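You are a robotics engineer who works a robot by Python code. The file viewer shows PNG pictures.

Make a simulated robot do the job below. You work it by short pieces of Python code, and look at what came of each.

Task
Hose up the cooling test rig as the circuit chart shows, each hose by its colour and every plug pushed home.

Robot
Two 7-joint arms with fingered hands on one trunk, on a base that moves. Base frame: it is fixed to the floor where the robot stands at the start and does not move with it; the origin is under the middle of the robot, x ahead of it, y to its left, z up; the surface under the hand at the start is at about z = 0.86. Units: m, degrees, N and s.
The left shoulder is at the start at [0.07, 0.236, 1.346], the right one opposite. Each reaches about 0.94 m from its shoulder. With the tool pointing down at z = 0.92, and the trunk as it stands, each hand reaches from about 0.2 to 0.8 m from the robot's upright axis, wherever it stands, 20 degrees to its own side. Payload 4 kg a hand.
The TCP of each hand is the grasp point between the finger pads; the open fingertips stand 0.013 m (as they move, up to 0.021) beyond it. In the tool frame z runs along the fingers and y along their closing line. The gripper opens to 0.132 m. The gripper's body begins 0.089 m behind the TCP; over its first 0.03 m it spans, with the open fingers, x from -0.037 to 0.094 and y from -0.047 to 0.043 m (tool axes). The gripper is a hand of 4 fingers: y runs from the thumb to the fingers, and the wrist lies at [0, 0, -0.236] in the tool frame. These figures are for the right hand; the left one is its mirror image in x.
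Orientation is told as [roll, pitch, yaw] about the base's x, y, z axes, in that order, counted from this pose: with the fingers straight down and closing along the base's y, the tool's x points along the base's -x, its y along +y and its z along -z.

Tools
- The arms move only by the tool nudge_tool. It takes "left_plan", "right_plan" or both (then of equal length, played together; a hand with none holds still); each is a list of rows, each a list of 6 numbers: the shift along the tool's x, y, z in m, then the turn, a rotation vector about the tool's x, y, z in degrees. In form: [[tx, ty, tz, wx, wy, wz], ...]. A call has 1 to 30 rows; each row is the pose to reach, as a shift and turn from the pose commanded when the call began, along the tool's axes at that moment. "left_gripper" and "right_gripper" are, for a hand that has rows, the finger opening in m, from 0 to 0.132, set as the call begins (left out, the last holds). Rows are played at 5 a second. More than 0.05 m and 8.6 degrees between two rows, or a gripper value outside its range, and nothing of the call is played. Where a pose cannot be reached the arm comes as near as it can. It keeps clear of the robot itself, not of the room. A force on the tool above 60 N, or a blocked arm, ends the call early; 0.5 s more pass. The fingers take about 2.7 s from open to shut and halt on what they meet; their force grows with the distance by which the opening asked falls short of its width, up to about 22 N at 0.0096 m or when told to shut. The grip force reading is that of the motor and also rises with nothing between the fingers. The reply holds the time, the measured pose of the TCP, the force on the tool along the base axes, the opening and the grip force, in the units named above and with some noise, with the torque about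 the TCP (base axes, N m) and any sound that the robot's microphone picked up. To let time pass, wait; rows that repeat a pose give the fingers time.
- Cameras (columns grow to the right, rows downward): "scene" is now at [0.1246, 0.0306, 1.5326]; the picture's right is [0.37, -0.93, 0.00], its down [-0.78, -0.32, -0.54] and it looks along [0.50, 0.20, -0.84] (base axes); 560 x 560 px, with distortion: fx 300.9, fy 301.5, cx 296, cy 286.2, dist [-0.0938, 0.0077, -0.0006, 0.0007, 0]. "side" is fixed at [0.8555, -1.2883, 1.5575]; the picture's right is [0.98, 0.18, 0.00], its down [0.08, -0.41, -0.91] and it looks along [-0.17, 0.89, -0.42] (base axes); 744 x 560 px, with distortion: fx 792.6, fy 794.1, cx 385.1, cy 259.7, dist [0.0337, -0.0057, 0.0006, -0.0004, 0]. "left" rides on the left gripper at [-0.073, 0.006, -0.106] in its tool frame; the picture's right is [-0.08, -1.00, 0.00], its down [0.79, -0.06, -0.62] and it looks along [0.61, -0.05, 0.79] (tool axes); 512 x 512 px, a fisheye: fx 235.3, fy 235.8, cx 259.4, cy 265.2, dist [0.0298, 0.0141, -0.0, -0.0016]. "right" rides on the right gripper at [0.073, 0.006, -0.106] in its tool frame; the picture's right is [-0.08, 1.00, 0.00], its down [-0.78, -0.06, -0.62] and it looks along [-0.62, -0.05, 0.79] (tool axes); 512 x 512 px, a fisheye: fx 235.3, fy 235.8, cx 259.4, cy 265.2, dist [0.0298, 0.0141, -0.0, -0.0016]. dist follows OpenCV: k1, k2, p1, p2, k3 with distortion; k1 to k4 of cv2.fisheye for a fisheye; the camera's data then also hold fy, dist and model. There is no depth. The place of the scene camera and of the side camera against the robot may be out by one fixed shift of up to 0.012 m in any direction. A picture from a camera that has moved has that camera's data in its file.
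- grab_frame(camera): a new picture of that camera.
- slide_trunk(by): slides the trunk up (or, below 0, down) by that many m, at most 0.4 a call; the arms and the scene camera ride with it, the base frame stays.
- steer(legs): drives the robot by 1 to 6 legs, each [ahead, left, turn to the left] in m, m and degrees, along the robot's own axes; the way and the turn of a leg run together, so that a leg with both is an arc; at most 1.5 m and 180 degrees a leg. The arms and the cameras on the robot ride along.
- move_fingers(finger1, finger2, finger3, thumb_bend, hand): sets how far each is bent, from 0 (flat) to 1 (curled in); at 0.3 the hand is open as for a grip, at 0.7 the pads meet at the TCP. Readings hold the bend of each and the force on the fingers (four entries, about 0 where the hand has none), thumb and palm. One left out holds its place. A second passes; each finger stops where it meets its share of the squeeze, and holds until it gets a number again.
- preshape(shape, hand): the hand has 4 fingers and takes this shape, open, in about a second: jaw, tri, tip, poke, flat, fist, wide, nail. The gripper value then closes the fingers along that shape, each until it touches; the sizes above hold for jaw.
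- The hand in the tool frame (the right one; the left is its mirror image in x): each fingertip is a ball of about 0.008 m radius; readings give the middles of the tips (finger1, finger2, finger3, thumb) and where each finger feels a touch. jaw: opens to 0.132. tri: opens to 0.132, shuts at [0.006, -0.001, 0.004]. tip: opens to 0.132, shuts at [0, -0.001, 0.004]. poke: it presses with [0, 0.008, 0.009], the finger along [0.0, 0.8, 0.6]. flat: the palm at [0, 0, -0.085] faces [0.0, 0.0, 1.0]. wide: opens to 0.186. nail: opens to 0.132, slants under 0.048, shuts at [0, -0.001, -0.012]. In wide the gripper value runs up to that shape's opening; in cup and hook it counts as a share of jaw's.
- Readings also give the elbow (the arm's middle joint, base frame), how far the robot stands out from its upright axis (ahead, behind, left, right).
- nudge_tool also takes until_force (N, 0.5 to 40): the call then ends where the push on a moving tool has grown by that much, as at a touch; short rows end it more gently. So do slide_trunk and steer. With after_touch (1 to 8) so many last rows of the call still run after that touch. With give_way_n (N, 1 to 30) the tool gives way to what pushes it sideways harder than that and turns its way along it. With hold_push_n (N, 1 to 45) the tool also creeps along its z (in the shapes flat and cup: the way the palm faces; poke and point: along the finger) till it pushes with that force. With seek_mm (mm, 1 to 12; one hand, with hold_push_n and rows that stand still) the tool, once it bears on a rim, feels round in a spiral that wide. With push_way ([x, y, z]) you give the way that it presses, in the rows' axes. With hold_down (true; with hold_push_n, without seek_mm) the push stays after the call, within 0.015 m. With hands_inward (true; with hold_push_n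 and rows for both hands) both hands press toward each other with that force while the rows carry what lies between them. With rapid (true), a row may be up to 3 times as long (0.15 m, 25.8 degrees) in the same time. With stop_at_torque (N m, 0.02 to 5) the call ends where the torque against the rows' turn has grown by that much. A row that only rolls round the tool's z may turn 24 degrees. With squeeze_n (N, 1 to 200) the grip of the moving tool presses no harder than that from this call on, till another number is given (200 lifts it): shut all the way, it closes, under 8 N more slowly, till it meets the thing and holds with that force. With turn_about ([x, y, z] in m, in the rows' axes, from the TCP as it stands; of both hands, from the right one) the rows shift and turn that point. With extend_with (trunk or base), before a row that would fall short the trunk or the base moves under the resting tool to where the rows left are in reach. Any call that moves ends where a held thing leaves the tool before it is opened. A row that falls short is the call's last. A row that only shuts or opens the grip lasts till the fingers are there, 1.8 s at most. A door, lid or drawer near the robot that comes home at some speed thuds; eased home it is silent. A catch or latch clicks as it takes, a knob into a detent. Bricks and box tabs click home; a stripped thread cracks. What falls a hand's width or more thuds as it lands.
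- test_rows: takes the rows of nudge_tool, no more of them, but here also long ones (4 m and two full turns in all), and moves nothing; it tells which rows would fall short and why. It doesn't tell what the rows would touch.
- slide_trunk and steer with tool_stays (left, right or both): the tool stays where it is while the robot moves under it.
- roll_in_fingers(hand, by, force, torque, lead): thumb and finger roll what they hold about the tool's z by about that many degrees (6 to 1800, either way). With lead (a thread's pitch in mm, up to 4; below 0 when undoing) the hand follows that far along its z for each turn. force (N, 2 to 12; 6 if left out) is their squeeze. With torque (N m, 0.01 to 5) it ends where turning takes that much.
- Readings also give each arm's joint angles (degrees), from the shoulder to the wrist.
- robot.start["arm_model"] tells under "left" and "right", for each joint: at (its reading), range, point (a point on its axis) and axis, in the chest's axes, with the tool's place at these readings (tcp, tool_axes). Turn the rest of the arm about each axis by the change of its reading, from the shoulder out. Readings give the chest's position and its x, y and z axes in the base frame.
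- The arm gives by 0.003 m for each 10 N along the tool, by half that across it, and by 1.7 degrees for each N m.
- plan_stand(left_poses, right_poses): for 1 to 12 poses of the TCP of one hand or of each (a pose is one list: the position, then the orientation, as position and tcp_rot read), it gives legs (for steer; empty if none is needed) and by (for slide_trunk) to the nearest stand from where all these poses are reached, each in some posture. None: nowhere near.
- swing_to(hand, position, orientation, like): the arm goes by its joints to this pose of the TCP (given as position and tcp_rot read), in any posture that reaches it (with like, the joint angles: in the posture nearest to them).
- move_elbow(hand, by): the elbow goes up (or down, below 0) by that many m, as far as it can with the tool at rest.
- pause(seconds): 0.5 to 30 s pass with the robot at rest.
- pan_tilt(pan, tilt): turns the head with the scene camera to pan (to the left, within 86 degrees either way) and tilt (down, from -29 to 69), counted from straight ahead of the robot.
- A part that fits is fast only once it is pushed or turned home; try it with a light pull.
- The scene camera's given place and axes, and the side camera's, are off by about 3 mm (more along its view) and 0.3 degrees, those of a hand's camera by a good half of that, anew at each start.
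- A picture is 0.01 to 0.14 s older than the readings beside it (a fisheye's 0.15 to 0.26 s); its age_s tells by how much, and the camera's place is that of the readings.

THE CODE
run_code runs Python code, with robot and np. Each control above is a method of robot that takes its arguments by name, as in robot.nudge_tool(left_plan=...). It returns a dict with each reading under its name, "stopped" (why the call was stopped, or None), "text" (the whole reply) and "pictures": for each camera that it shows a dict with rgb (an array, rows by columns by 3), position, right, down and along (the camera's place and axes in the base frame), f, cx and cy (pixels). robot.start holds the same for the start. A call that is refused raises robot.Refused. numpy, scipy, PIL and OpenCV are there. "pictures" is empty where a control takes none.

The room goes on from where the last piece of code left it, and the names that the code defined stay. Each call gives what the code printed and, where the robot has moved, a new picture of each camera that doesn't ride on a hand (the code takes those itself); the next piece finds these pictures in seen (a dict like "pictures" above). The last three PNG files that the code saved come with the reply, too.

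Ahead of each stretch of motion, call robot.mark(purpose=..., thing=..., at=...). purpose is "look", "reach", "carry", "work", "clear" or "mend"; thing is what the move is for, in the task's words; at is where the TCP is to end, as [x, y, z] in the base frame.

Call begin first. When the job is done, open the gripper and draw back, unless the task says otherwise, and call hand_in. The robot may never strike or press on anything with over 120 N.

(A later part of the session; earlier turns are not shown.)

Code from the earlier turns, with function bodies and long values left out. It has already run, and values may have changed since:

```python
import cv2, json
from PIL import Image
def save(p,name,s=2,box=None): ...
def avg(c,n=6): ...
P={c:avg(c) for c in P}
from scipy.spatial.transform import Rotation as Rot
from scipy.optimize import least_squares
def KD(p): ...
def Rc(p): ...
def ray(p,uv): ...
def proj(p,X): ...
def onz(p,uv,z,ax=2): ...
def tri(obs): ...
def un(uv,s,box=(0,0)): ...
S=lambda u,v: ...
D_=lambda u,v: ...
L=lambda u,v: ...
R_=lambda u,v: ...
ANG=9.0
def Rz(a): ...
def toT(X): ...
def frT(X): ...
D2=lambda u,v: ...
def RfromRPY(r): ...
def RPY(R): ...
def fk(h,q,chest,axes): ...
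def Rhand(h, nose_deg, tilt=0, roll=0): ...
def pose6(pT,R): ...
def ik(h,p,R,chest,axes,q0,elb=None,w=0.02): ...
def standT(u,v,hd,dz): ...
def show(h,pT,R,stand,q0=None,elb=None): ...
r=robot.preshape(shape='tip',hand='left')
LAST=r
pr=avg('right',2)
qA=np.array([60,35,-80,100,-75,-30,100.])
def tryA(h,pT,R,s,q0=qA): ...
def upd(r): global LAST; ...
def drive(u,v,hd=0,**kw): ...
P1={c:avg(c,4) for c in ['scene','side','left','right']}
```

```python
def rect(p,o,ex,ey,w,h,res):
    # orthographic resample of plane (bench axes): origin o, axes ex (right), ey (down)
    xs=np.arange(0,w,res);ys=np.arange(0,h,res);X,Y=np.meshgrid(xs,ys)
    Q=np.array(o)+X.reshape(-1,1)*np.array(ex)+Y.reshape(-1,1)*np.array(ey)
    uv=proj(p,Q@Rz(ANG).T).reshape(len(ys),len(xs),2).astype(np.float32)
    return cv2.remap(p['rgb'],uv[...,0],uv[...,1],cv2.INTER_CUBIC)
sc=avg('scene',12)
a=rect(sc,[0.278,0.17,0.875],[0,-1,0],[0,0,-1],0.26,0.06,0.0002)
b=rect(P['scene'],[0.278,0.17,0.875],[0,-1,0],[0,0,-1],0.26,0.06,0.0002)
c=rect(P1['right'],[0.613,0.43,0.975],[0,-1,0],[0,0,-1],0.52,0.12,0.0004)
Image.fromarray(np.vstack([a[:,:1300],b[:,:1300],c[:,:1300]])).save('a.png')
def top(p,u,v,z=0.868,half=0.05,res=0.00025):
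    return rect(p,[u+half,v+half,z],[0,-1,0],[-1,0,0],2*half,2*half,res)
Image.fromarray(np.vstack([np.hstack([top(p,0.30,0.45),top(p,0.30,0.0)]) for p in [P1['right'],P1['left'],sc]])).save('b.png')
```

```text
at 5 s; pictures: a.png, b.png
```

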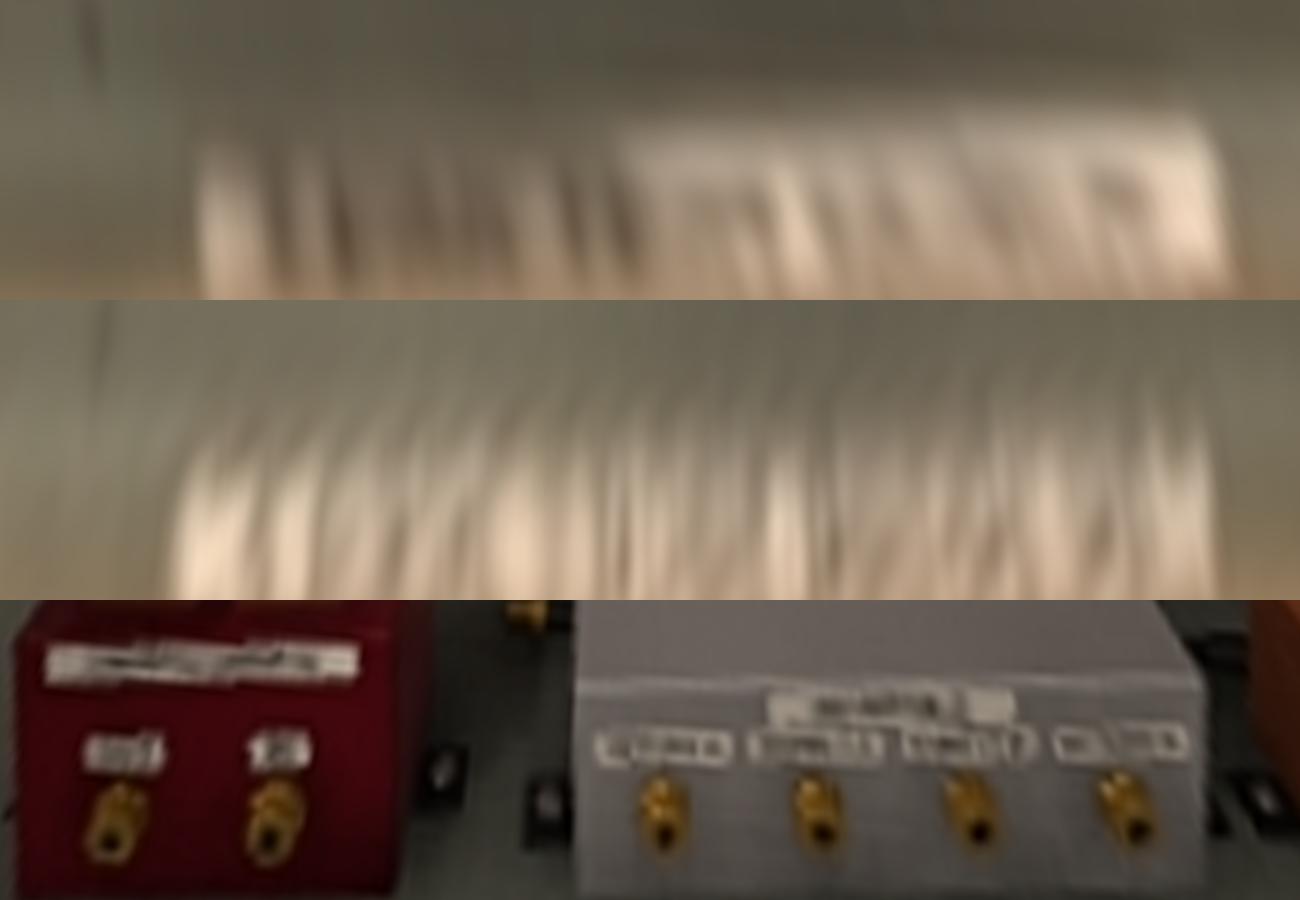

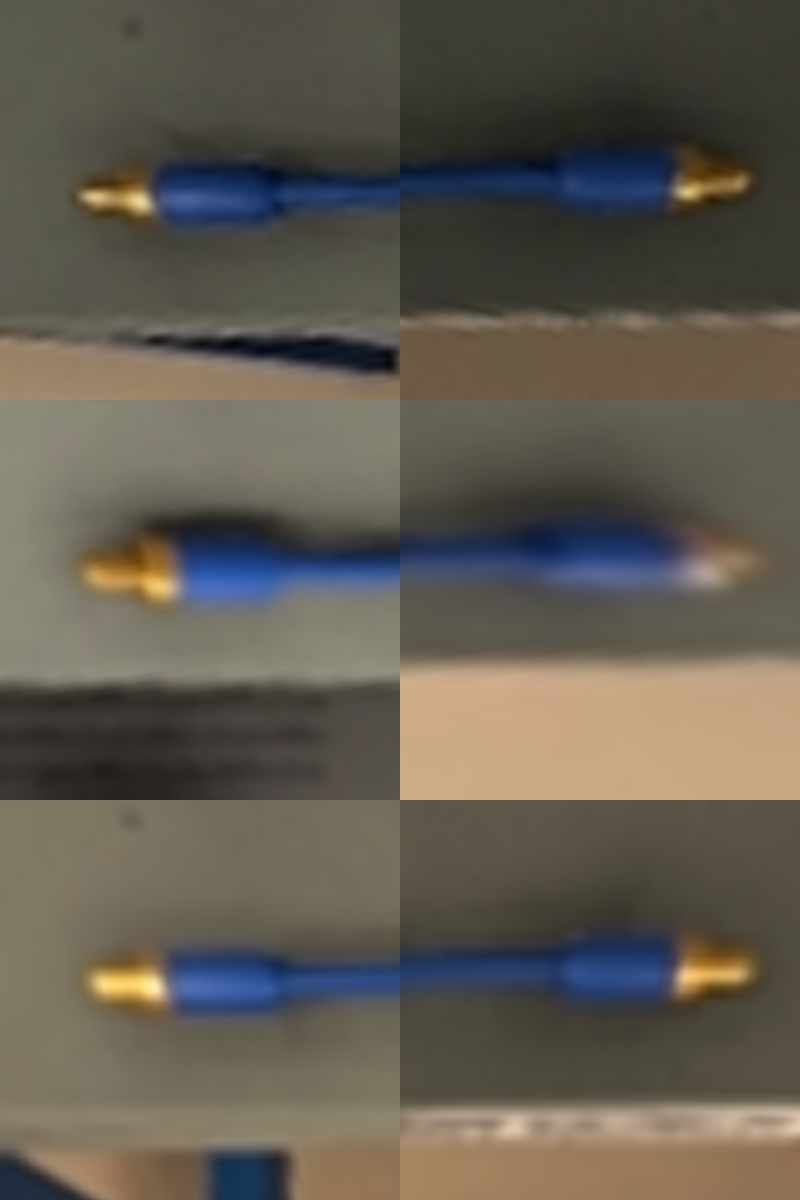

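```python
from scipy.interpolate import PchipInterpolator
def pose(h,r=None):
    r=r or LAST
    return np.array(r[h+'_position']),RfromRPY(r[h+'_tcp_rot'])
def state(h,r=None,near=0):
    p,R=pose(h,r)
    n=R[:,0] if h=='left' else -R[:,0]
    nT=toT(n); a0=np.degrees(np.arctan2(nT[1],nT[0]))
    s=least_squares(lambda x:Rot.from_matrix(Rhand(h,*x)@R.T).as_rotvec(),[a0,0,0]).x
    s[0]=(s[0]-near+180)%360-180+near
    return np.r_[toT(p),s]
CMD={}
def cur(h,near=0):
    s=state(h,near=near)
    if h in CMD:
        c=CMD[h].copy(); c[3]=(c[3]-near+180)%360-180+near
        if np.linalg.norm(c[:3]-s[:3])<0.004 and np.abs(c[3:]-s[3:]).max()<1.5: return c
    return s
def sp(h,s): return frT(s[:3]),Rhand(h,*s[3:6])
def rows_of(h,s0,S):
    p0,Ra=sp(h,s0); out=[]
    for s in S:
        p,R=sp(h,s); out.append([float(x) for x in np.r_[Ra.T@(p-p0),np.degrees(Rot.from_matrix(Ra.T@R).as_rotvec())]])
    return out
def plan(W,n=None,ts=None,vmax=0.042,wmax=7.5,ease=True,near={}):
    # W: hand -> list of states; same number of waypoints for each hand
    s0={h:cur(h,near.get(h,W[h][0][3])) for h in W}
    A={h:np.vstack([s0[h]]+[np.r_[w,np.zeros(6-len(w))] for w in W[h]]) for h in W}
    if ts is None:
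        d=np.max([np.maximum(np.linalg.norm(np.diff(A[h][:,:3],axis=0),axis=1)/vmax,np.linalg.norm(np.diff(A[h][:,3:],axis=0),axis=1)/wmax) for h in W],0)+0.3
        ts=np.r_[0,np.cumsum(d)]/d.sum()
    F={h:PchipInterpolator(ts,A[h]) for h in W}
    for N in ([n] if n else range(2,200)):
        t=np.arange(0,N+1)/N
        if ease:
            a=0.2; t=np.where(t<a,t*t/(2*a),np.where(t>1-a,1-a-(1-t)**2/(2*a),t-a/2))/(1-a)
        S={h:F[h](np.clip(t,0,1)) for h in W}
        ok=all(np.linalg.norm(np.diff(S[h][:,:3],axis=0),axis=1).max()<=vmax*1.1 and np.linalg.norm(np.diff(S[h][:,3:],axis=0),axis=1).max()<=wmax*1.1 for h in W)
        if ok: break
    return s0,{h:S[h][1:] for h in W}
def brief(r,hs=('left','right')):
    print('t',r['time_s'],'stopped:',r['stopped'],*[f'{k}: {v}' for k,v in r.items() if 'sound' in k or 'heard' in k])
    for h in hs:
        print(' ',h,'T',state(h,r).round(4),'F',toT(r[h+'_wrist_force']).round(1),'w',r[h+'_grip_width'],'g',r[h+'_gripper_force'],'q',np.round(r[h+'_joint angles']).astype(int),'elb',toT(r[h+'_elbow']).round(3))
    known=('time_s','left_','right_','trunk travel','robot x','stands out','chest ','head pan')
    ex=[l for l in r['text'].split('\n') if not l.startswith(known)]
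    if ex: print('  >>',ex)
def test(W,**k):
    s0,S=plan(W,**k)
    N=len(next(iter(S.values()))); idx=np.unique(np.linspace(0,N-1,min(N,30)).round().astype(int))
    r=robot.test_rows(**{h+'_plan':rows_of(h,s0[h],S[h][idx]) for h in W}); print(N,'rows:',r['text'])
def go(W,grip={},kw={},quiet=False,**k):
    s0,S=plan(W,**k); N=len(next(iter(S.values())))
    parts=np.array_split(np.arange(N),int(np.ceil(N/30)))
    for j,idx in enumerate(parts):
        a={h+'_plan':rows_of(h,s0[h],S[h][idx]) for h in W}
        if j==0: a.update({h+'_gripper':g for h,g in grip.items()})
        r=upd(robot.nudge_tool(**a,**kw))
        for h in W: s0[h]=S[h][idx[-1]]; CMD[h]=s0[h].copy()
        if r['stopped']:
            for h in W: CMD.pop(h,None)
            break
    if not quiet: brief(r,list(W))
    return r
def mark(purpose,thing,pT): robot.mark(purpose=purpose,thing=thing,at=[float(x) for x in frT(pT[:3])])
print(state('left',near=180),state('right'))
TILT=8
W={'left':[[0.302,0.445,0.93,451,TILT]],'right':[[0.306,-0.002,0.93,-90,TILT]]}
test(W,near={'left':180},wmax=12)
```

```text
[  0.3734   0.6348   1.1648 180.1002   0.1      0.1   ] [ 0.3014  0.181   1.2162  0.1    -0.1     0.    ]
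26 rows: left hand would fall short: row 17, 18, 19, 20, 21, 22, 23, 24, 25, 26 (row 17: joint 2, 7 at its end (1 is at the shoulder); short by 0.005 m and 103.0 degrees; the last pose is in reach with the trunk moved by 0.05 m; with extend_with the robot looks for a place from which the rows are in reach)
right hand would fall short: row 20, 21, 22, 23, 24, 25, 26 (row 20: joint 5, 7 at its end (1 is at the shoulder); short by 0.015 m and 4.0 degrees; another posture of the arm reaches the last pose; with extend_with the robot looks for a place from which the rows are in reach)
left fingertips at the last pose, as now bent (base frame): [[0.334, 0.48, 0.94], [0.302, 0.5, 0.926], [0.326, 0.525, 0.946], [0.154, 0.474, 0.927]]
right fingertips at the last pose, as now bent (base frame): [[0.4, 0.084, 0.939], [0.376, 0.055, 0.926], [0.407, 0.039, 0.946], [0.228, 0.032, 0.927]]
at 5 s; pictures: scene, side
```

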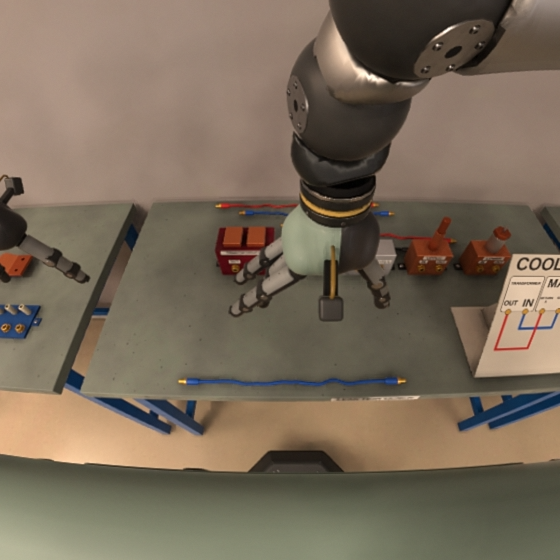

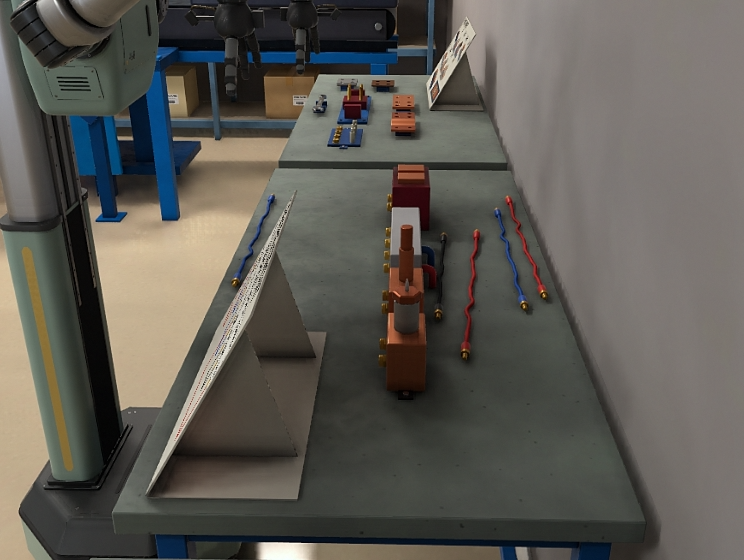

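```python
def rows_of(h,s0,S):
    p0,Ra=sp(h,s0); out=[]; prev=np.zeros(3)
    for s in S:
        p,R=sp(h,s); w=np.degrees(Rot.from_matrix(Ra.T@R).as_rotvec()); a=np.linalg.norm(w)
        if a>1e-6:
            w2=w*(a-360)/a
            if np.linalg.norm(w2-prev)<np.linalg.norm(w-prev): w=w2
        prev=w
        out.append([float(x) for x in np.r_[Ra.T@(p-p0),w]])
    return out
TILT=5
for dz in [0.06,0.1]:
    s=standT(-0.031,0.205,0,dz)
    for h,pT,nd in [('left',[0.30,0.445,0.877],90),('left',[0.30,0.445,0.925],90),('left',[0.58,0.315,0.91],0),('right',[0.305,0,0.877],-90),('right',[0.305,0,0.925],-90),('right',[0.58,0.106,0.91],0)]:
        q,e,pts=tryA(h,pT,Rhand(h,nd,TILT),s); print(dz,h,pT,round(e,3),q.round())
mark("reach","blue hose at the front of the bench",[0.305,0,0.877])
r=upd(robot.slide_trunk(by=0.09)); brief(r)
W={'left':[[0.302,0.445,0.925,451,TILT]],'right':[[0.306,-0.002,0.925,-90,TILT]]}
test(W,near={'left':180},wmax=12)
```

```text
0.06 left [0.3, 0.445, 0.877] 0.0 [ 50.  50. -86. 118. -82. -37. 156.]
0.06 left [0.3, 0.445, 0.925] 0.0 [ 66.  51. -98. 125. -82. -29. 165.]
0.06 left [0.58, 0.315, 0.91] 0.0 [ 72.  16. -93.  62. -71. -14.  44.]
0.06 right [0.305, 0, 0.877] 0.0 [ 56.  43. -93. 116. -82. -35. 163.]
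0.06 right [0.305, 0, 0.925] 0.004 [  68.   44. -100.  124.  -82.  -27.  170.]
0.06 right [0.58, 0.106, 0.91] 0.0 [ 73.  14. -94.  60. -71. -14.  45.]
0.1 left [0.3, 0.445, 0.877] 0.0 [ 44.  49. -84. 111. -76. -40. 148.]
0.1 left [0.3, 0.445, 0.925] 0.0 [ 53.  50. -88. 119. -82. -35. 158.]
0.1 left [0.58, 0.315, 0.91] 0.0 [ 70.  14. -97.  56. -65. -12.  41.]
0.1 right [0.305, 0, 0.877] 0.0 [ 46.  42. -85. 109. -80. -41. 154.]
0.1 right [0.305, 0, 0.925] 0.0 [ 59.  43. -95. 118. -82. -34. 165.]
0.1 right [0.58, 0.106, 0.91] 0.0 [ 70.  12. -98.  55. -66. -12.  42.]
t 7.0 stopped: None
  left T [   0.3755    0.6356    1.2549 -179.8997    0.2       0.1   ] F [-0.4  0.5  0.4] w 0.1319 g 0.0 q [ -10  123   12  120  -72   28 -139] elb [0.103 0.729 1.623]
  right T [ 0.3031  0.1812  1.3057  0.1    -0.2    -0.    ] F [-0.1  0.   0.8] w 0.1318 g 0.1 q [122  19 -84 128 -84  34 112] elb [ 0.324 -0.112  1.614]
26 rows: left hand would fall short: row 20, 21, 22, 23, 24, 25, 26 (row 20: joint 1, 2 at its end (1 is at the shoulder); short by 0.003 m and 1.0 degrees; another posture of the arm reaches the last pose; with extend_with the robot looks for a place from which the rows are in reach)
left fingertips at the last pose, as now bent (base frame): [[0.333, 0.48, 0.936], [0.301, 0.499, 0.921], [0.324, 0.525, 0.94], [0.153, 0.473, 0.922]]
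right fingertips at the last pose, as now bent (base frame): [[0.399, 0.083, 0.936], [0.375, 0.055, 0.921], [0.406, 0.038, 0.94], [0.227, 0.031, 0.922]]
at 7 s; pictures: scene, side
```

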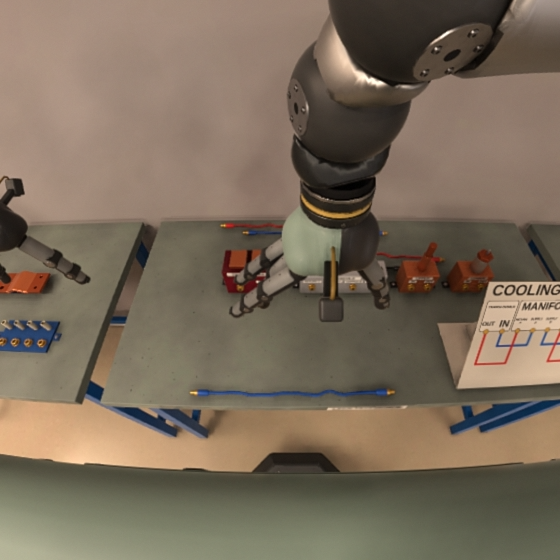

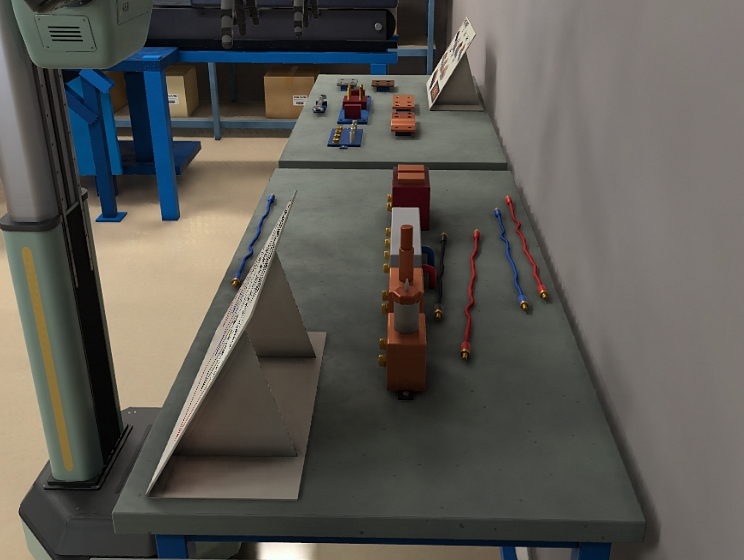

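```python
def stand_now(): return np.array(LAST['chest position']),np.array(LAST['chest axes'])
q0=np.array(LAST['left_joint angles'])
tg=[0.32,0.445,0.96]
q1,e,pts=tryA('left',tg,Rhand('left',80,TILT),stand_now()); print(q1.round(),e)
for t in np.linspace(0,1,11):
    pts,R=fk('left',q0+(q1-q0)*t,*stand_now()); print(round(t,1),toT(pts[-1]).round(3),toT(pts[3]).round(3),toT(R[:,2]).round(2))
```

```text
[ 68.  50. -98. 124. -82. -28. 154.] 1.4170606280590905e-07
0.0 [0.373 0.633 1.255] [0.103 0.73  1.622] [ 0. -0. -1.]
0.1 [0.353 0.665 1.22 ] [0.076 0.756 1.586] [ 0.02 -0.03 -1.  ]
0.2 [0.334 0.676 1.176] [0.059 0.774 1.543] [ 0.01 -0.07 -1.  ]
0.3 [0.319 0.667 1.129] [0.053 0.786 1.496] [-0.   -0.11 -0.99]
0.4 [0.309 0.641 1.083] [0.06  0.791 1.451] [-0.03 -0.15 -0.99]
0.5 [0.304 0.603 1.044] [0.078 0.789 1.408] [-0.06 -0.17 -0.98]
0.6 [0.302 0.561 1.012] [0.106 0.78  1.373] [-0.08 -0.17 -0.98]
0.7 [0.302 0.519 0.989] [0.142 0.764 1.347] [-0.1  -0.14 -0.98]
0.8 [0.304 0.483 0.973] [0.182 0.743 1.332] [-0.09 -0.09 -0.99]
0.9 [0.309 0.458 0.964] [0.225 0.718 1.328] [-0.06 -0.01 -1.  ]
1.0 [0.32  0.445 0.96 ] [0.266 0.688 1.336] [ 0.02  0.09 -1.  ]
at 7 s; pictures: none, as the robot has not moved
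```

```python
mark("reach","blue hose, left plug",[0.302,0.445,0.877])
r=upd(robot.swing_to(hand='left',position=[float(x) for x in frT(tg)],orientation=[float(x) for x in RPY(Rhand('left',80,TILT))],like=[float(x) for x in q1])); brief(r)
PL0=avg('left',2)
W={'left':[[0.302,0.445,0.925,91,TILT]],'right':[[0.306,-0.002,0.925,-90,TILT]]}
test(W,near={'right':0})
```

```text
t 13.8 stopped: None
  left T [ 0.3207  0.4446  0.9605 79.6171  4.9     0.1993] F [-0.1  0.   0.6] w 0.1319 g 0.0 q [  70   49 -101  125  -80  -27  155] elb [0.268 0.689 1.346]
  right T [ 0.3025  0.1798  1.3059  0.1    -0.1     0.    ] F [-0.  -0.1 -0.9] w 0.1318 g 0.0 q [122  19 -83 128 -84  34 112] elb [ 0.324 -0.11   1.615]
14 rows: every row is in reach
left fingertips at the last pose, as now bent (base frame): [[0.333, 0.482, 0.935], [0.301, 0.501, 0.92], [0.324, 0.527, 0.939], [0.153, 0.474, 0.92]]
right fingertips at the last pose, as now bent (base frame): [[0.399, 0.085, 0.936], [0.375, 0.056, 0.921], [0.406, 0.04, 0.94], [0.227, 0.033, 0.922]]
at 14 s; pictures: scene, side
```

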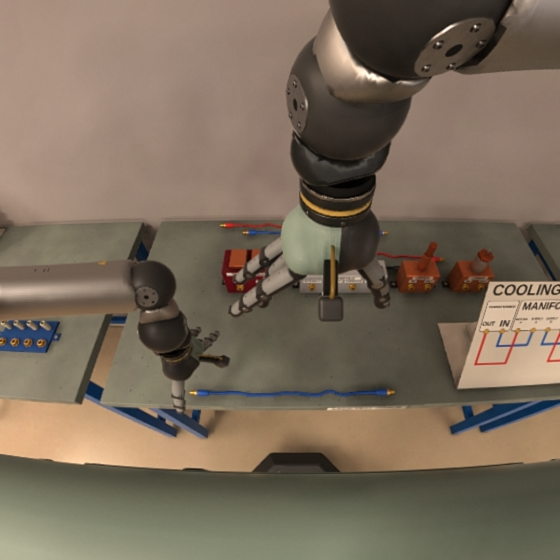

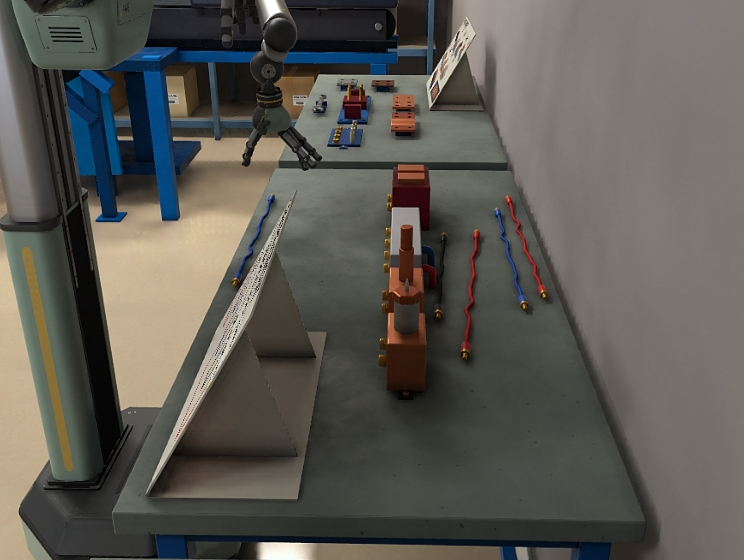

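```python
mark("reach","blue hose, both plugs",[0.306,-0.002,0.915])
W={'left':[[0.302,0.445,0.915,91,TILT]],'right':[[0.306,-0.002,0.915,-90,TILT]]}
r=go(W,grip={'left':0.032,'right':0.032},near={'right':0},n=18)
print(r['left_fingertips'],r['right_fingertips'],r['left_bend'])
import time
def shot(c,n=3):
    time.sleep(0.3); return avg(c,n)
pl=shot('left');pr=shot('right')
save(pl,'a.png');save(pr,'b.png')
Image.fromarray(np.hstack([top(pl,0.30,0.45,res=0.000125),top(pr,0.30,0.0,res=0.000125)])).save('c.png')
```

```text
t 18.6 stopped: None
  left T [ 0.303   0.4451  0.9135 91.0815  5.3    -0.1991] F [ 0.2 -0.3  0.4] w 0.0311 g 0.0 q [  71   47 -112  121  -70  -31  164] elb [0.275 0.677 1.34 ]
  right T [  0.3054  -0.0033   0.9185 -89.9916   4.8      0.0996] F [0.1 0.6 0.2] w 0.0322 g 0.0 q [  79   40 -121  121  -66  -28  169] elb [ 0.311 -0.23   1.364]
  >> ["left joints allow a turn about the tool's z of: [340.0, -10.0]", "right joints allow a turn about the tool's z of: [0.0, -350.0]"]
[[-0.023, 0.0983, -0.0078], [-0.0005, 0.0238, 0.0057], [0.0231, 0.099, -0.0091], [0.0004, -0.0258, 0.0042]] [[0.0231, 0.1029, -0.0116], [0.0003, 0.0238, 0.005], [-0.0231, 0.1027, -0.0115], [-0.0005, -0.0262, 0.0027]] [0.05, 0.6, 0.04, 0.6]
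at 19 s; pictures: scene, side, a.png, b.png, c.png
```

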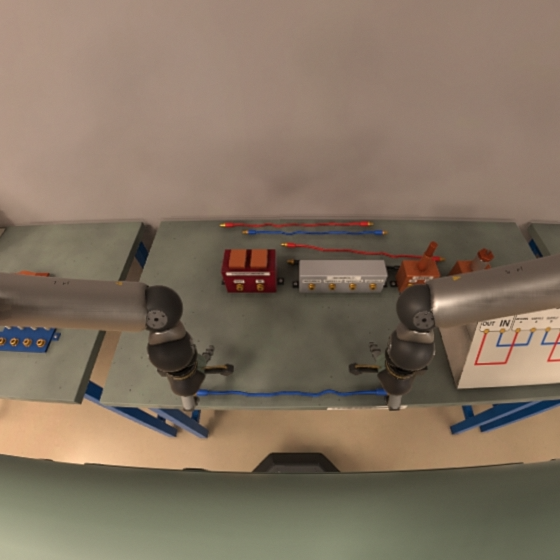

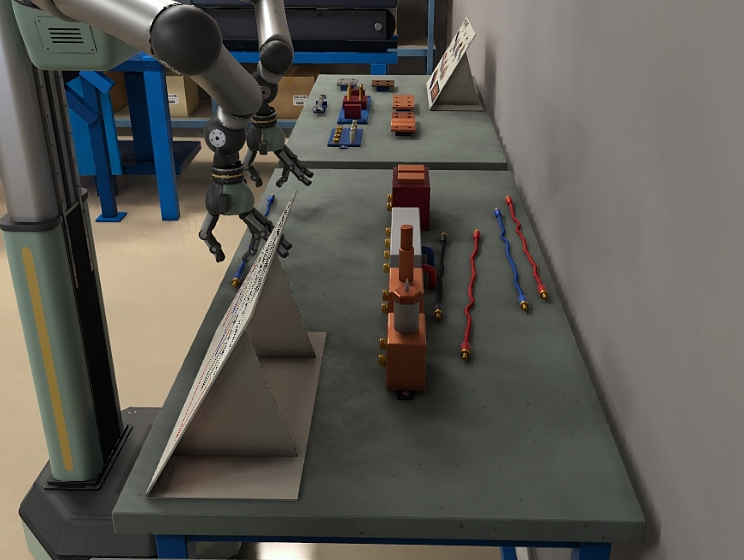

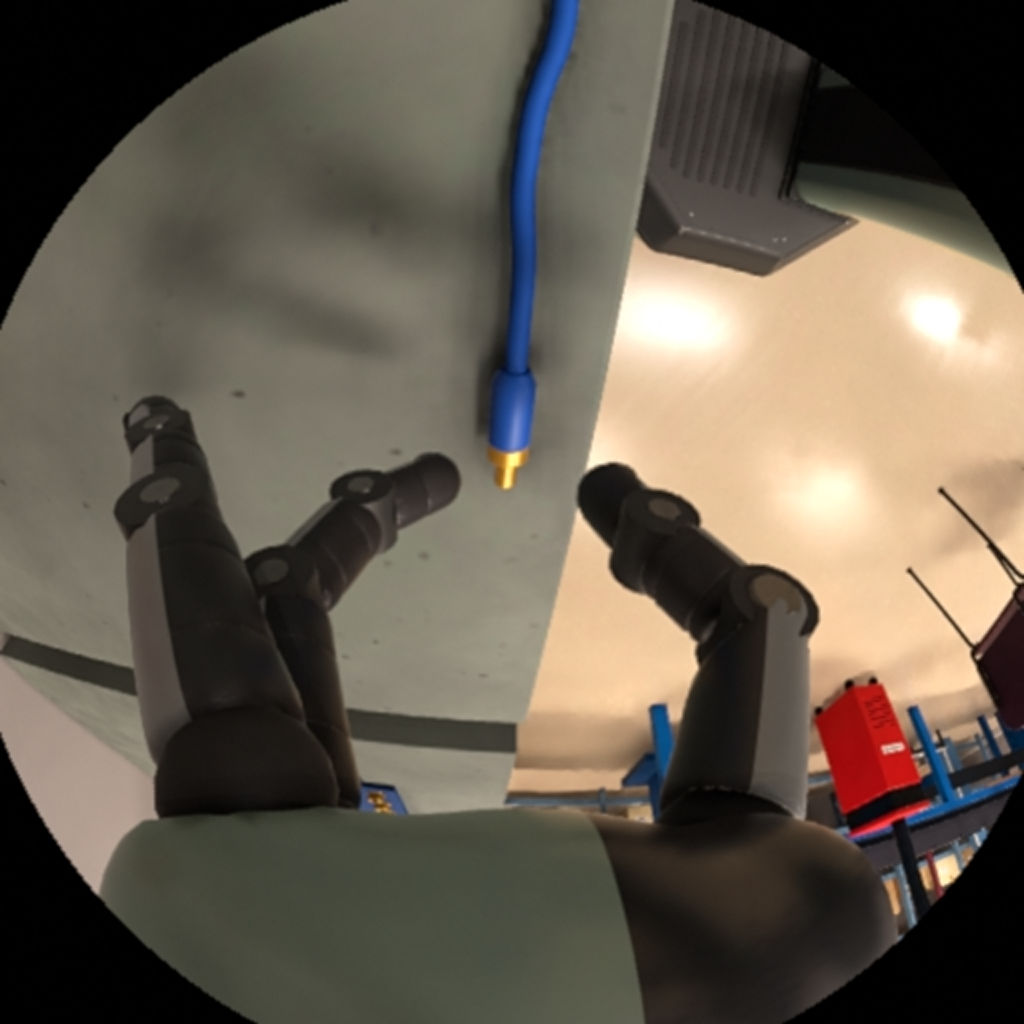

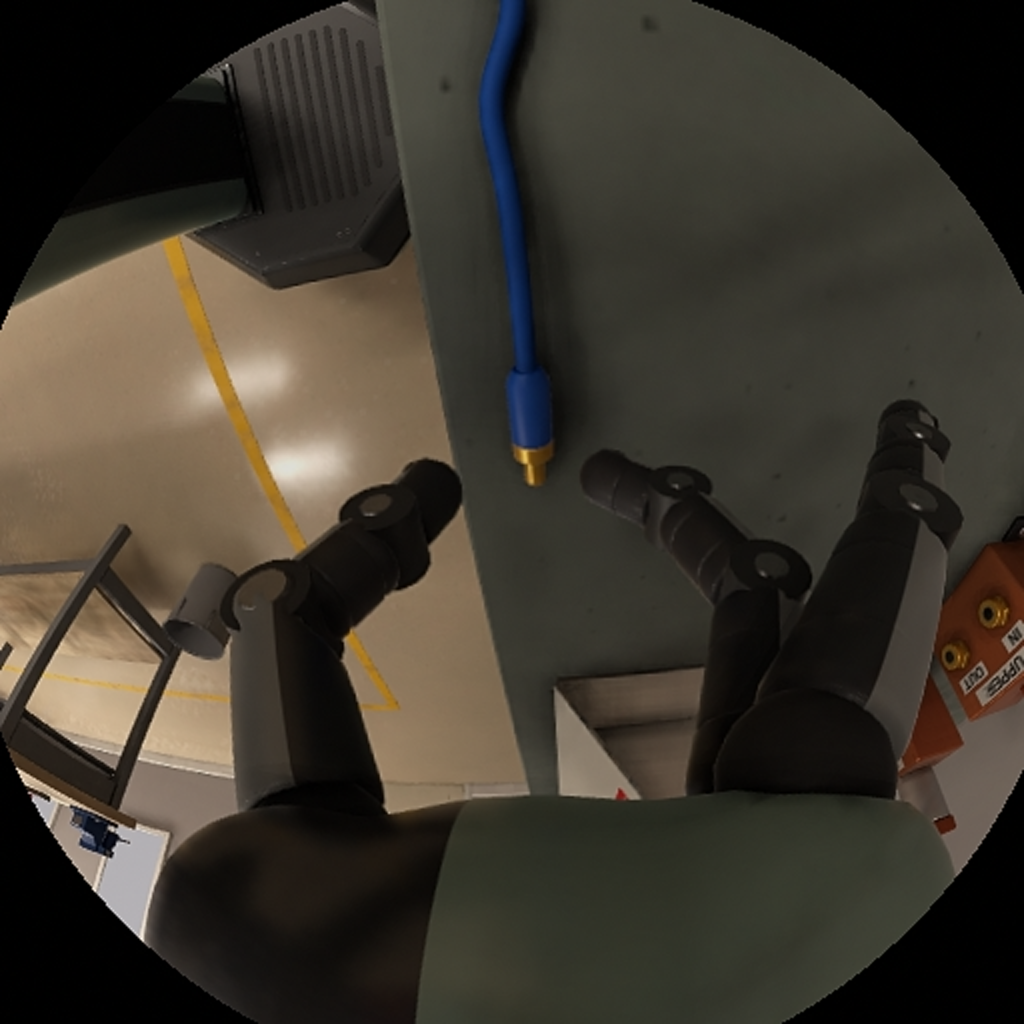

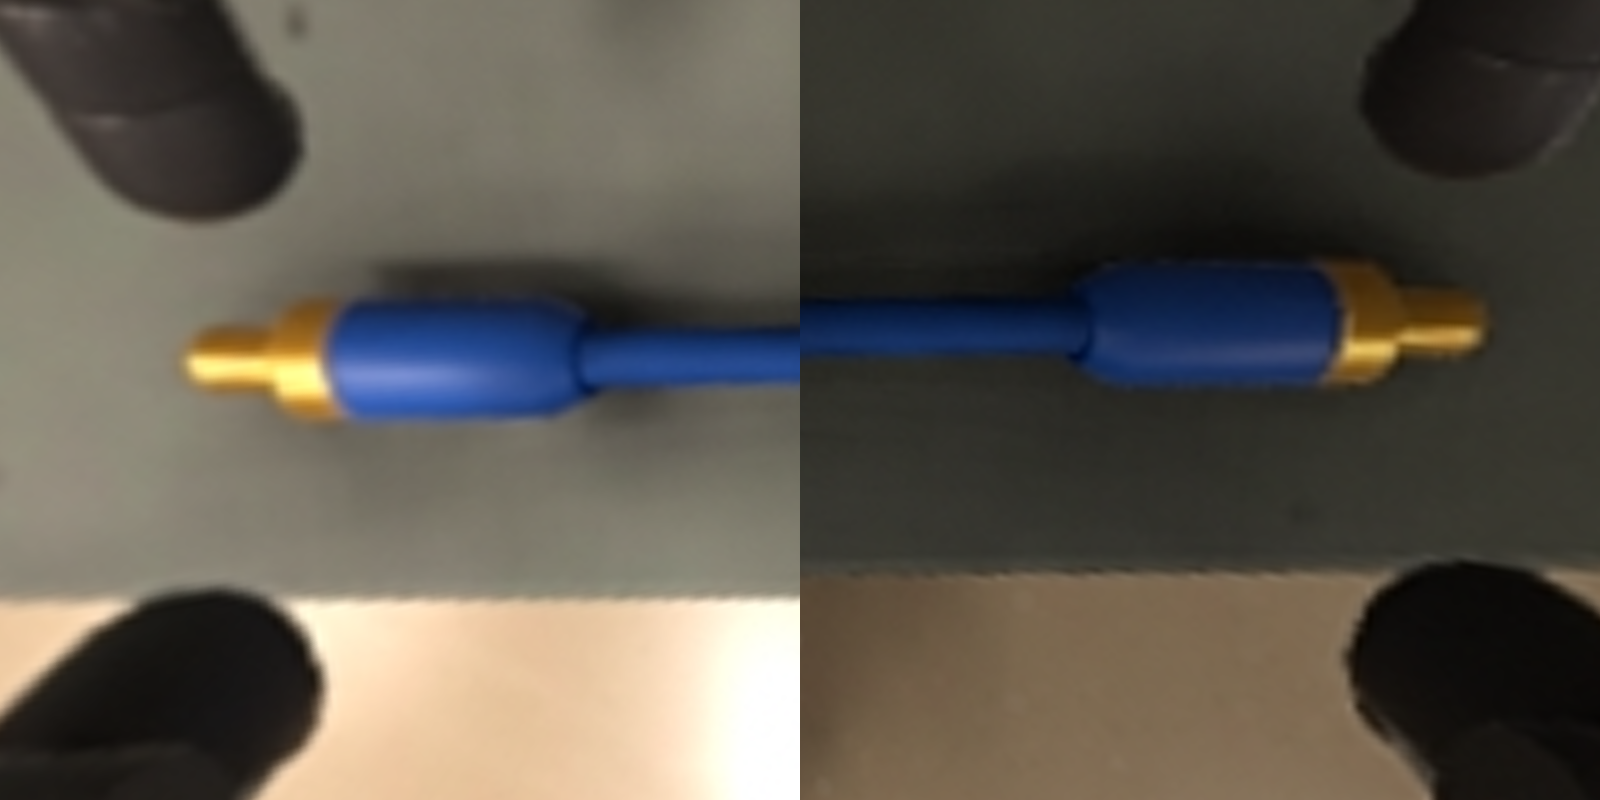

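```python
def camtool(h):
    # nominal mount from start data
    p=P[h]; pos,R=pose(h,robot.start); return R.T@(p['position']-pos),R.T@Rc(p)
MOUNT={}
for h,sx in [('left',-1),('right',1)]:
    print(h,camtool(h))
def overlay(p,pts3,name=None,s=6,box=None,col=(0,255,0)):
    uv=np.atleast_2d(proj(p,pts3))
    if box is None:
        c=uv.mean(0).round().astype(int); box=(c[0]-70,c[1]-60,c[0]+70,c[1]+60)
    im=cv2.resize(p['rgb'][box[1]:box[3],box[0]:box[2]],None,fx=s,fy=s,interpolation=cv2.INTER_CUBIC)
    im=np.clip(255*(im/255.)**0.7,0,255).astype(np.uint8)
    for u in uv:
        q=((u-box[:2]+.5)*s-.5); cv2.circle(im,(int(round(q[0])),int(round(q[1]))),1,col,-1)
    if name: Image.fromarray(im).save(name)
    return im
def sphere_sil(p,c,r,n=40):
    d=c-p['position']; D=np.linalg.norm(d); d/=D; a=np.cross(d,[0,0,1.]); a/=np.linalg.norm(a); b=np.cross(d,a)
    t=np.linspace(0,2*np.pi,n,endpoint=False)
    return c-d*r*r/D+np.sqrt(r*r-(r*r/D)**2)*(np.outer(np.cos(t),a)+np.outer(np.sin(t),b))
ims=[]
for h,p in [('left',pl),('right',pr)]:
    t,Rm=camtool(h); R=Rc(p)@Rm.T; pos=p['position']-R@t
    print(h,toT(pos))
    pts=np.vstack([sphere_sil(p,pos+R@np.array(c),0.008) for c in [[0,0.024,0.005],[0,-0.026,0.004]]])
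    ims.append(overlay(p,pts))
Image.fromarray(np.hstack(ims)).save('a.png')
```

```text
left (array([-0.0727,  0.0056, -0.1067]), array([[-0.0795,  0.7851,  0.6142],
       [-0.9969, -0.0629, -0.0484],
       [ 0.0007, -0.6162,  0.7876]]))
right (array([ 0.0734,  0.0047, -0.1089]), array([[-0.0775, -0.7846, -0.6151],
       [ 0.997 , -0.0611, -0.0478],
       [-0.0001, -0.6169,  0.787 ]]))
left [0.3018 0.4449 0.9134]
right [ 0.3062 -0.002   0.9168]
at 19 s; pictures: a.png
```

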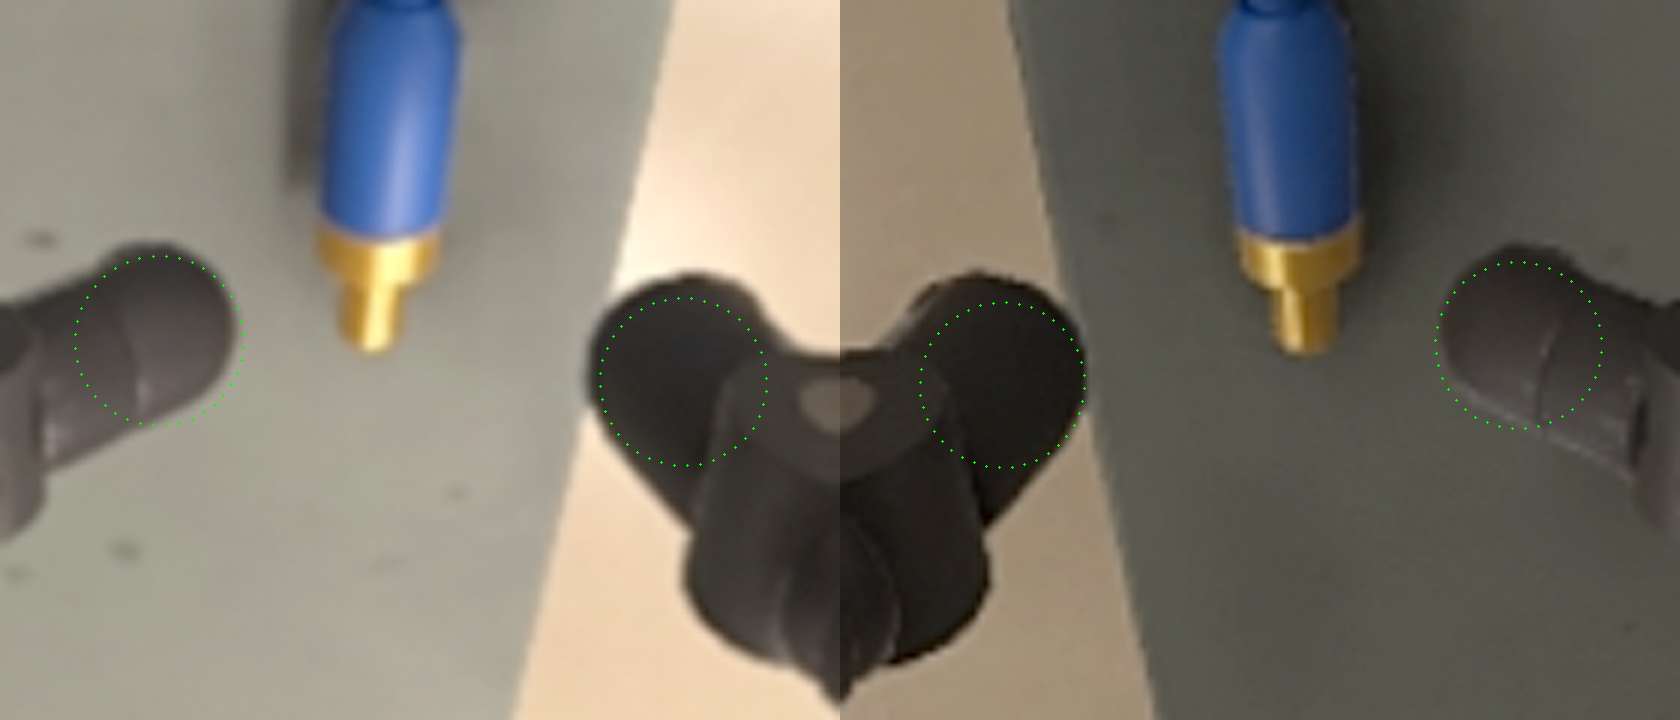

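```python
for h in ['left','right']:
    for i in range(3):
        r=robot.grab_frame(camera=h);p=r['pictures'][h]; print(h,p['position'],p['along'],p['right'],p['age_s'])
print(r['text'], r['taken'])
for h,sx in [('left',-1),('right',1)]:
    p=robot.grab_frame(camera=h)['pictures'][h]
    pos,R=pose(h); print(h,R.T@(p['position']-pos))
    pts,Rf=fk(h,LAST[h+'_joint angles'],*stand_now()); print(toT(pts[-1]),toT(pos))
    pos,R=pose(h,robot.start); print(R.T@(P[h]['position']-pos))
```

```text
left [0.2482 0.4068 1.0132] [-0.1656  0.664  -0.7292] [-0.9678 -0.2514 -0.0092] 0.227
left [0.2482 0.4068 1.0132] [-0.1656  0.664  -0.7292] [-0.9678 -0.2514 -0.0092] 0.227
left [0.2482 0.4068 1.0132] [-0.1656  0.664  -0.7292] [-0.9678 -0.2514 -0.0092] 0.227
right [0.294  0.1281 1.0189] [ 0.0632 -0.6794 -0.7311] [0.9967 0.0807 0.0112] 0.242
right [0.294  0.1281 1.0189] [ 0.0632 -0.6794 -0.7311] [0.9967 0.0807 0.0112] 0.242
right [0.294  0.1281 1.0189] [ 0.0632 -0.6794 -0.7311] [0.9967 0.0807 0.0112] 0.242
taken 
left [-0.0727  0.0046 -0.1069]
[0.3008 0.4437 0.9148] [0.303  0.4451 0.9135]
[-0.0727  0.0056 -0.1067]
right [ 0.0752  0.0052 -0.1071]
[ 0.3037 -0.0033  0.9176] [ 0.3054 -0.0033  0.9185]
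[ 0.0734  0.0047 -0.1089]
at 19 s; pictures: none, as the robot has not moved
```

```python
def mount(h):
    sx=-1 if h=='left' else 1
    al=np.array([-sx*0.6147,-0.0481,0.7873]);al/=np.linalg.norm(al)
    ri=np.array([-0.078,sx*0.997,0]);ri-=al*(ri@al);ri/=np.linalg.norm(ri)
    return np.array([sx*0.073,0.0057,-0.106]),np.array([ri,np.cross(al,ri),al]).T
def toolof(h,p):
    t,Rm=mount(h); U,_,Vt=np.linalg.svd(Rc(p)); R=U@Vt@Rm.T; return p['position']-R@t,R
def stateof(h,pos,R,near=0):
    n=R[:,0] if h=='left' else -R[:,0]
    nT=toT(n); a0=np.degrees(np.arctan2(nT[1],nT[0]))
    s=least_squares(lambda x:Rot.from_matrix(Rhand(h,*x)@R.T).as_rotvec(),[a0,0,0]).x
    s[0]=(s[0]-near+180)%360-180+near
    return np.r_[toT(pos),s]
def frame(c): return robot.grab_frame(camera=c)['pictures'][c]
def meas(h,near=0): return stateof(h,*toolof(h,frame(h)),near)
def cur(h,near=0): return meas(h,near)
def at_pinch(h,pT,nose,tilt=None,roll=0):
    tilt=TILT if tilt is None else tilt
    R=Rhand(h,nose,tilt,roll); return np.r_[np.array(pT)-toT(R@[0,0,0.0045]),nose,tilt,roll]
print(meas('left',90),meas('right',-90))
mark("reach","blue hose, both plugs",[0.3095,-0.003,0.873])
GL=[0.3045,0.444];GR=[0.3095,-0.003]
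r=go({'left':[at_pinch('left',GL+[0.876],90.3)],'right':[at_pinch('right',GR+[0.876],-89.3)]},n=5)
print(meas('left',90),meas('right',-90))
pl2=frame('left');pr2=frame('right')
Image.fromarray(np.hstack([top(pl2,0.30,0.45,res=0.000125),top(pr2,0.30,0.0,res=0.000125)])).save('c.png')
```

```text
[ 0.3017  0.445   0.9142 91.1059  5.1396 -0.126 ] [  0.3053  -0.0014   0.9196 -89.9141   4.989    0.2534]
t 20.1 stopped: None
  left T [ 0.3048  0.4434  0.8816 90.5908  5.3    -0.0996] F [ 0.1  0.3 -0.2] w 0.0311 g 0.0 q [  68   45 -113  116  -66  -32  159] elb [0.276 0.671 1.324]
  right T [  0.3077  -0.0041   0.8765 -89.4174   5.      -0.1992] F [0.4 0.4 0.6] w 0.0322 g 0.0 q [  72   39 -118  114  -63  -30  162] elb [ 0.302 -0.228  1.329]
  >> ["left joints allow a turn about the tool's z of: [340.0, -10.0]", "right joints allow a turn about the tool's z of: [10.0, -340.0]"]
[ 0.306   0.444   0.882  90.5703  5.1347  0.0284] [  0.3085  -0.0047   0.877  -89.3647   5.0219  -0.2934]
at 20 s; pictures: scene, side, c.png
```

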